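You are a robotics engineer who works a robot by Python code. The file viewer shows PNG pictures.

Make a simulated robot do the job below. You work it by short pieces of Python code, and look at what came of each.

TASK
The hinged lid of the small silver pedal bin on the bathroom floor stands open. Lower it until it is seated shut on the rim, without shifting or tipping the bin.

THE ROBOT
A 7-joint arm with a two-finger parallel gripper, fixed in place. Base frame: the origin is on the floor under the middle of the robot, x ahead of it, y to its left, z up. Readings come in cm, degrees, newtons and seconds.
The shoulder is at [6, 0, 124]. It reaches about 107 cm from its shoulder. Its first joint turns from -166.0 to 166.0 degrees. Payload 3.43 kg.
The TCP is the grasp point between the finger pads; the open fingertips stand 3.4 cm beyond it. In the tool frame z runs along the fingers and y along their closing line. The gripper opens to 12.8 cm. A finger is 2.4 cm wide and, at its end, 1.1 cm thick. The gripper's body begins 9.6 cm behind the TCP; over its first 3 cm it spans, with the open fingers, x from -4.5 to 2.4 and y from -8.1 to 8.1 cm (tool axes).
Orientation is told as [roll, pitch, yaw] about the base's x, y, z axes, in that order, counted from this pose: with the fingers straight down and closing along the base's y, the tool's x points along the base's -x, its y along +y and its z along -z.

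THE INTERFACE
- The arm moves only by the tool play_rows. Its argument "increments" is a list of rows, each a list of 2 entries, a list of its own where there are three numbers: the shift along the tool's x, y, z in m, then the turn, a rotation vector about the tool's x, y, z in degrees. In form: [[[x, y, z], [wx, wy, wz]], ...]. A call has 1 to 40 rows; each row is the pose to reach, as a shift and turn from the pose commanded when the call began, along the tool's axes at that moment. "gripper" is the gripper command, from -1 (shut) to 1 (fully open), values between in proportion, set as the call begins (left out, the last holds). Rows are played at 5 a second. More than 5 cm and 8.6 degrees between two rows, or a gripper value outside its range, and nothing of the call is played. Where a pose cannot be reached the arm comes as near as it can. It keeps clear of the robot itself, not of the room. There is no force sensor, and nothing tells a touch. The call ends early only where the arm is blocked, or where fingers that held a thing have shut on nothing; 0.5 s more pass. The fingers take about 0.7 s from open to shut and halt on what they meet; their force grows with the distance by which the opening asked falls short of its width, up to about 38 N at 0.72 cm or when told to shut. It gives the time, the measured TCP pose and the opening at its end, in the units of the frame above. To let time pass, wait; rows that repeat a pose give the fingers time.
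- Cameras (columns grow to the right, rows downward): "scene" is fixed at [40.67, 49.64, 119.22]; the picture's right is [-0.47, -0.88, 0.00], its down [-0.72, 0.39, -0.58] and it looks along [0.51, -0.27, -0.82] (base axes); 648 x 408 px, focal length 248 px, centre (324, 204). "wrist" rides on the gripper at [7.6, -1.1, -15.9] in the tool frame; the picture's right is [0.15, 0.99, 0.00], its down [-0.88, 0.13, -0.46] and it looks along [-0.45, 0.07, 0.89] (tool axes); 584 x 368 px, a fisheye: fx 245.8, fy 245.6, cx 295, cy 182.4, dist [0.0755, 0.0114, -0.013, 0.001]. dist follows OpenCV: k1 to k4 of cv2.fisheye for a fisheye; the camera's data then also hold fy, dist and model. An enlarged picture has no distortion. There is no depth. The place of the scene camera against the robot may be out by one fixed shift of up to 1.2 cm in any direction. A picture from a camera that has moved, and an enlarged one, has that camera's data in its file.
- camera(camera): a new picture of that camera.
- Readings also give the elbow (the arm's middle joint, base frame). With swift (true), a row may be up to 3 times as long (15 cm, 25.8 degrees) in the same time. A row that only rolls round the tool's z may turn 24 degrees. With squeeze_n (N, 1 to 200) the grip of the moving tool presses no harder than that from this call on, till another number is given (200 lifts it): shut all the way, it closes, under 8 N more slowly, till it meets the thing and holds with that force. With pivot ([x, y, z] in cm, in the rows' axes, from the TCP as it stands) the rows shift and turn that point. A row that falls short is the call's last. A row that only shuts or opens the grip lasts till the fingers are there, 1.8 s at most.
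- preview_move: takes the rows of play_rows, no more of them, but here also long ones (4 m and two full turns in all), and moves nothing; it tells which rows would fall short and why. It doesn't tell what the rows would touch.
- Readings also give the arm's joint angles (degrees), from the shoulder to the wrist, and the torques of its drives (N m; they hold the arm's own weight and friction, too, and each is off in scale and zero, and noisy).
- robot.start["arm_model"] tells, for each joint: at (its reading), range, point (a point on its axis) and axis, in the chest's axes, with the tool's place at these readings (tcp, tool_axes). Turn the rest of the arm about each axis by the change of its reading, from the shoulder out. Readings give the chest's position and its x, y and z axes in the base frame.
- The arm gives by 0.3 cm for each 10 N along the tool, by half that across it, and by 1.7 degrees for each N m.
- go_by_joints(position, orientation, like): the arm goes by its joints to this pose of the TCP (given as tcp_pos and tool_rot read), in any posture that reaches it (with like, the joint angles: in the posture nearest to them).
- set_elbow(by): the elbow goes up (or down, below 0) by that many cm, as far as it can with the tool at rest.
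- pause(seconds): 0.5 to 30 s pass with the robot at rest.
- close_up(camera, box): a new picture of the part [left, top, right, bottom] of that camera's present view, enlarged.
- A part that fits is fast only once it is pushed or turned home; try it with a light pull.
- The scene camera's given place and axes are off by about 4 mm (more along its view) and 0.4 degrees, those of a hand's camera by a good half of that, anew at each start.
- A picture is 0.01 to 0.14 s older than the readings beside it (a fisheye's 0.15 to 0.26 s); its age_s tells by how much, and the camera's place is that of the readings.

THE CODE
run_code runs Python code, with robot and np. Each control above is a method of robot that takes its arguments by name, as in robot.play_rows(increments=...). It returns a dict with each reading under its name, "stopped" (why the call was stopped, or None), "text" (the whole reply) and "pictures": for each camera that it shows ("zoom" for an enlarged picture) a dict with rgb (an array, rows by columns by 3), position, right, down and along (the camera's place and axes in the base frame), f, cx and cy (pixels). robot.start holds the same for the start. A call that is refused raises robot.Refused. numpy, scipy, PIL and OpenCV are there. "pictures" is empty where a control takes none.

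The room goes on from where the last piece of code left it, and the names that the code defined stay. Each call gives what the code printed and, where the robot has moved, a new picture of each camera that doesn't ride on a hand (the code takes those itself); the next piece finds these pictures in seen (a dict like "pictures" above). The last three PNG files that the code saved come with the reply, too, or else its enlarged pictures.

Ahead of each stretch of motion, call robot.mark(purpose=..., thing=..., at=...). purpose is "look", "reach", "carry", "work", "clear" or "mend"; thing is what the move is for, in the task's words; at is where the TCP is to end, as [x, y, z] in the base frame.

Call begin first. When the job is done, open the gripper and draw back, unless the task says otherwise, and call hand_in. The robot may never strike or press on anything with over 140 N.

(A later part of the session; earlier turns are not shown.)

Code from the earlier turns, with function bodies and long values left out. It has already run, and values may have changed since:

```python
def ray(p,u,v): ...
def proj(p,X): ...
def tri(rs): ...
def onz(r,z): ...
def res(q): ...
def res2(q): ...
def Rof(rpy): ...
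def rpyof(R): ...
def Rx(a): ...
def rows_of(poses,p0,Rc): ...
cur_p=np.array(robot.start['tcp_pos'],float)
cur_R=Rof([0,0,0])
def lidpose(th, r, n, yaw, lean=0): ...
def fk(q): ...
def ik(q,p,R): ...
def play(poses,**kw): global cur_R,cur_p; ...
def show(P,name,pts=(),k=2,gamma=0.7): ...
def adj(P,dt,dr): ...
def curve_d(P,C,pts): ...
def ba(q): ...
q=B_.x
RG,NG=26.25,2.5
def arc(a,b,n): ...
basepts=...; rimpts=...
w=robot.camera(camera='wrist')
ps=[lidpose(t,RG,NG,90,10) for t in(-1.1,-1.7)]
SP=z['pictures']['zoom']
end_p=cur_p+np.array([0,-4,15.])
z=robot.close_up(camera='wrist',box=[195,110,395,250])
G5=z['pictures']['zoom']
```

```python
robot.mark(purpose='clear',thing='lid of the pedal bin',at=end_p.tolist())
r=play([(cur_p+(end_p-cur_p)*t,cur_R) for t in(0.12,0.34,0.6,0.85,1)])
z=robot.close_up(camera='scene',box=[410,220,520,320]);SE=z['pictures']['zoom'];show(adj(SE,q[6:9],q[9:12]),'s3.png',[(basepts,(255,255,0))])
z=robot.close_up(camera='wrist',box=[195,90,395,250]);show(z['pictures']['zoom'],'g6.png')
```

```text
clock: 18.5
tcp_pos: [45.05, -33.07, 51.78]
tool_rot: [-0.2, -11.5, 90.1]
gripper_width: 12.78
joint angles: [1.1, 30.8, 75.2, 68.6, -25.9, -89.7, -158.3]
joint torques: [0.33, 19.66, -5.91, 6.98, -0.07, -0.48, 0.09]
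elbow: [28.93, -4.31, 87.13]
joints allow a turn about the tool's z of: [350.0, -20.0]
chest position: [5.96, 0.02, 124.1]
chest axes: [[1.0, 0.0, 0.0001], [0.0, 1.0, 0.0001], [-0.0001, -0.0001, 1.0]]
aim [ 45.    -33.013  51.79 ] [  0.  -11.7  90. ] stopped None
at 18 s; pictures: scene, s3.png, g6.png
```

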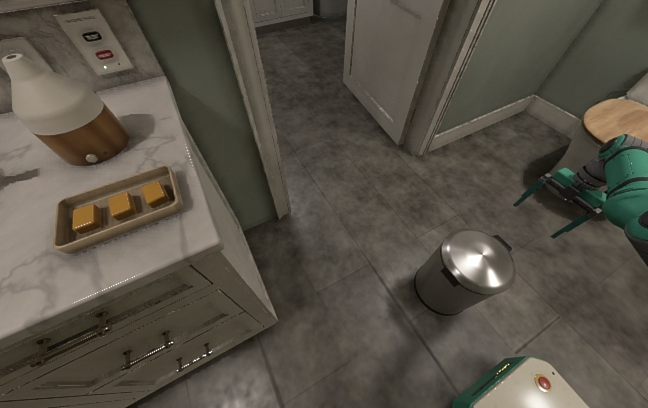

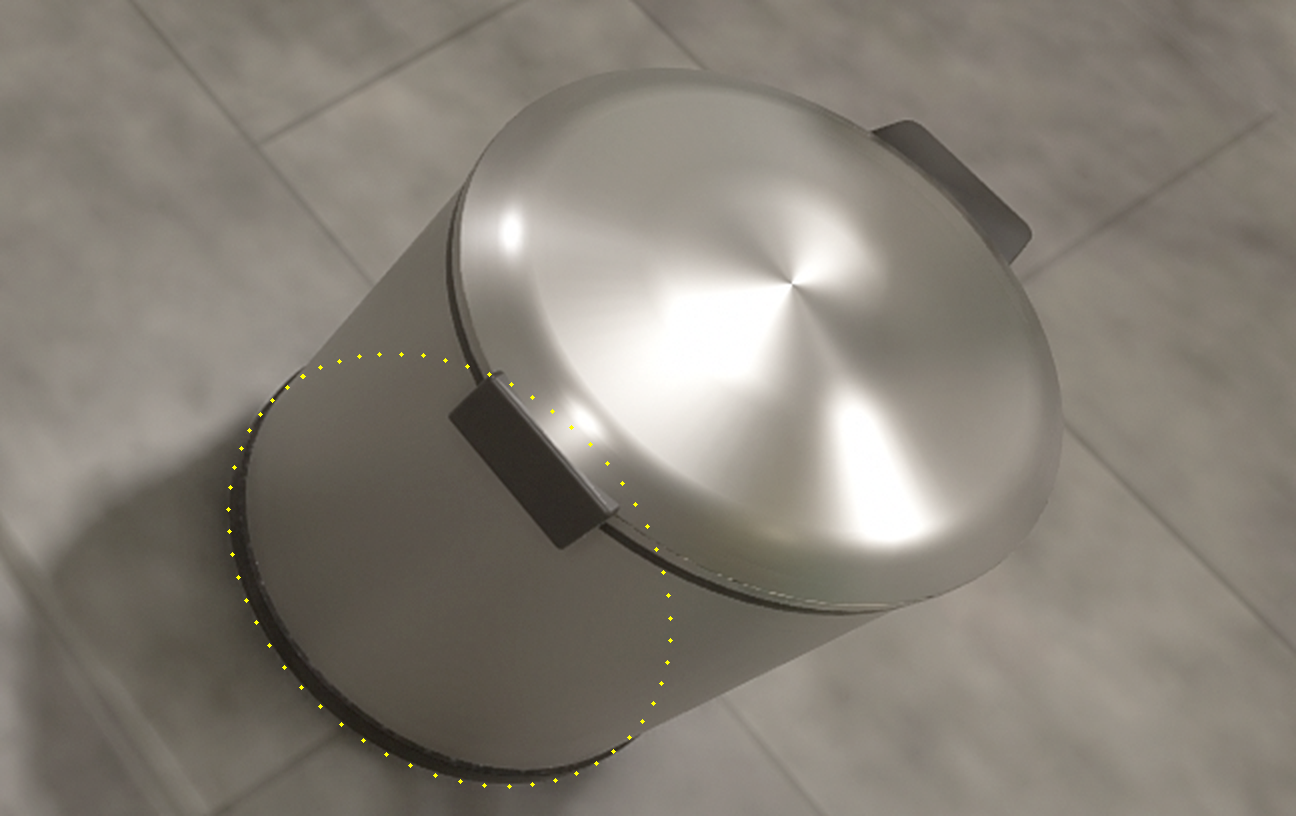

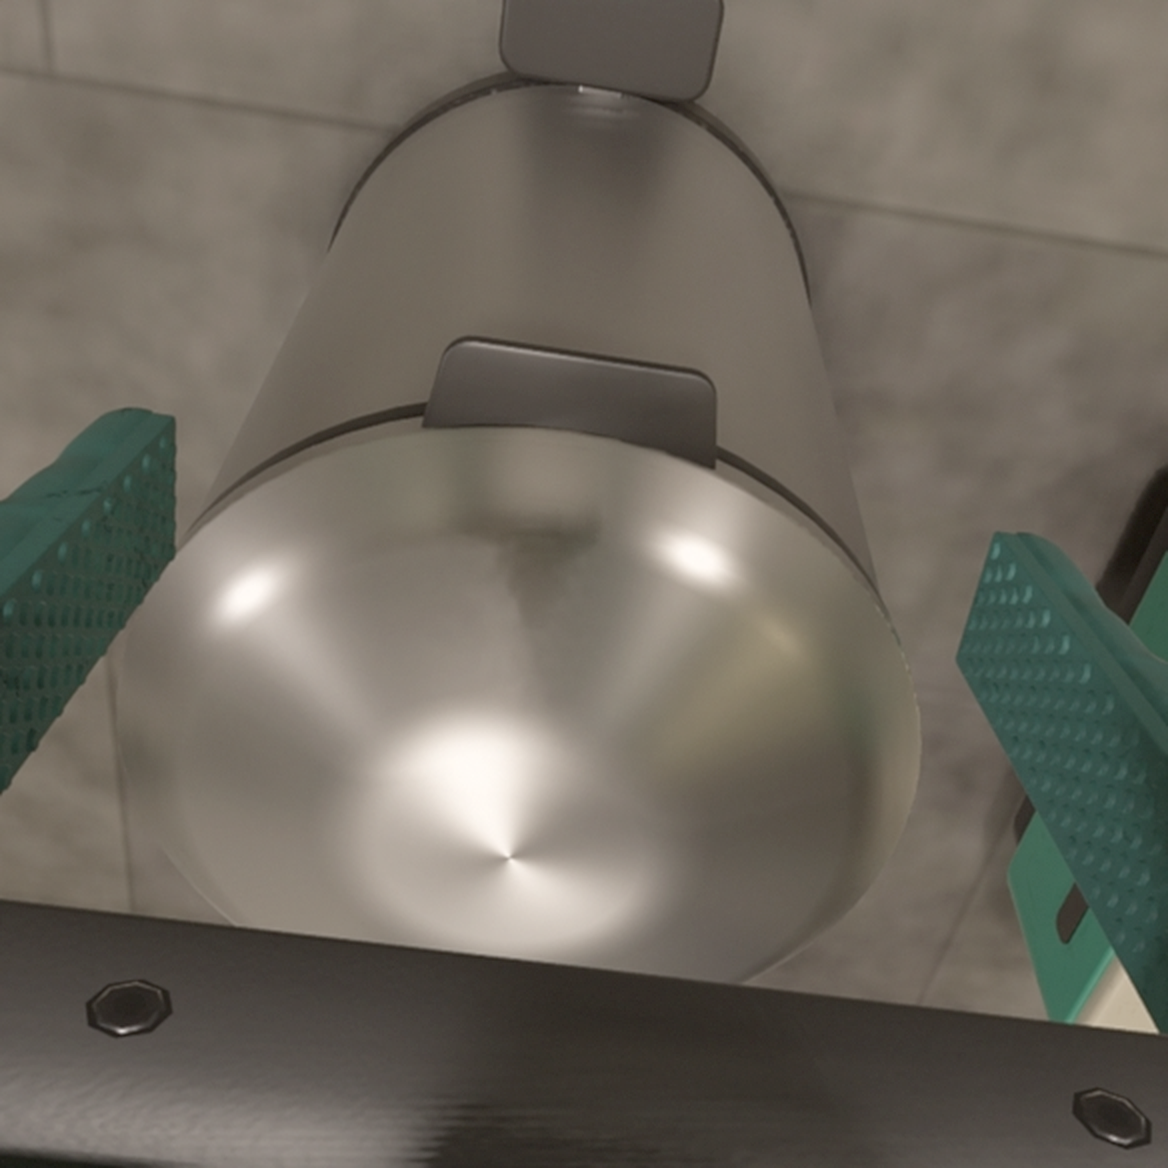

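Request:
hand_in()

```text
Handed in.
```

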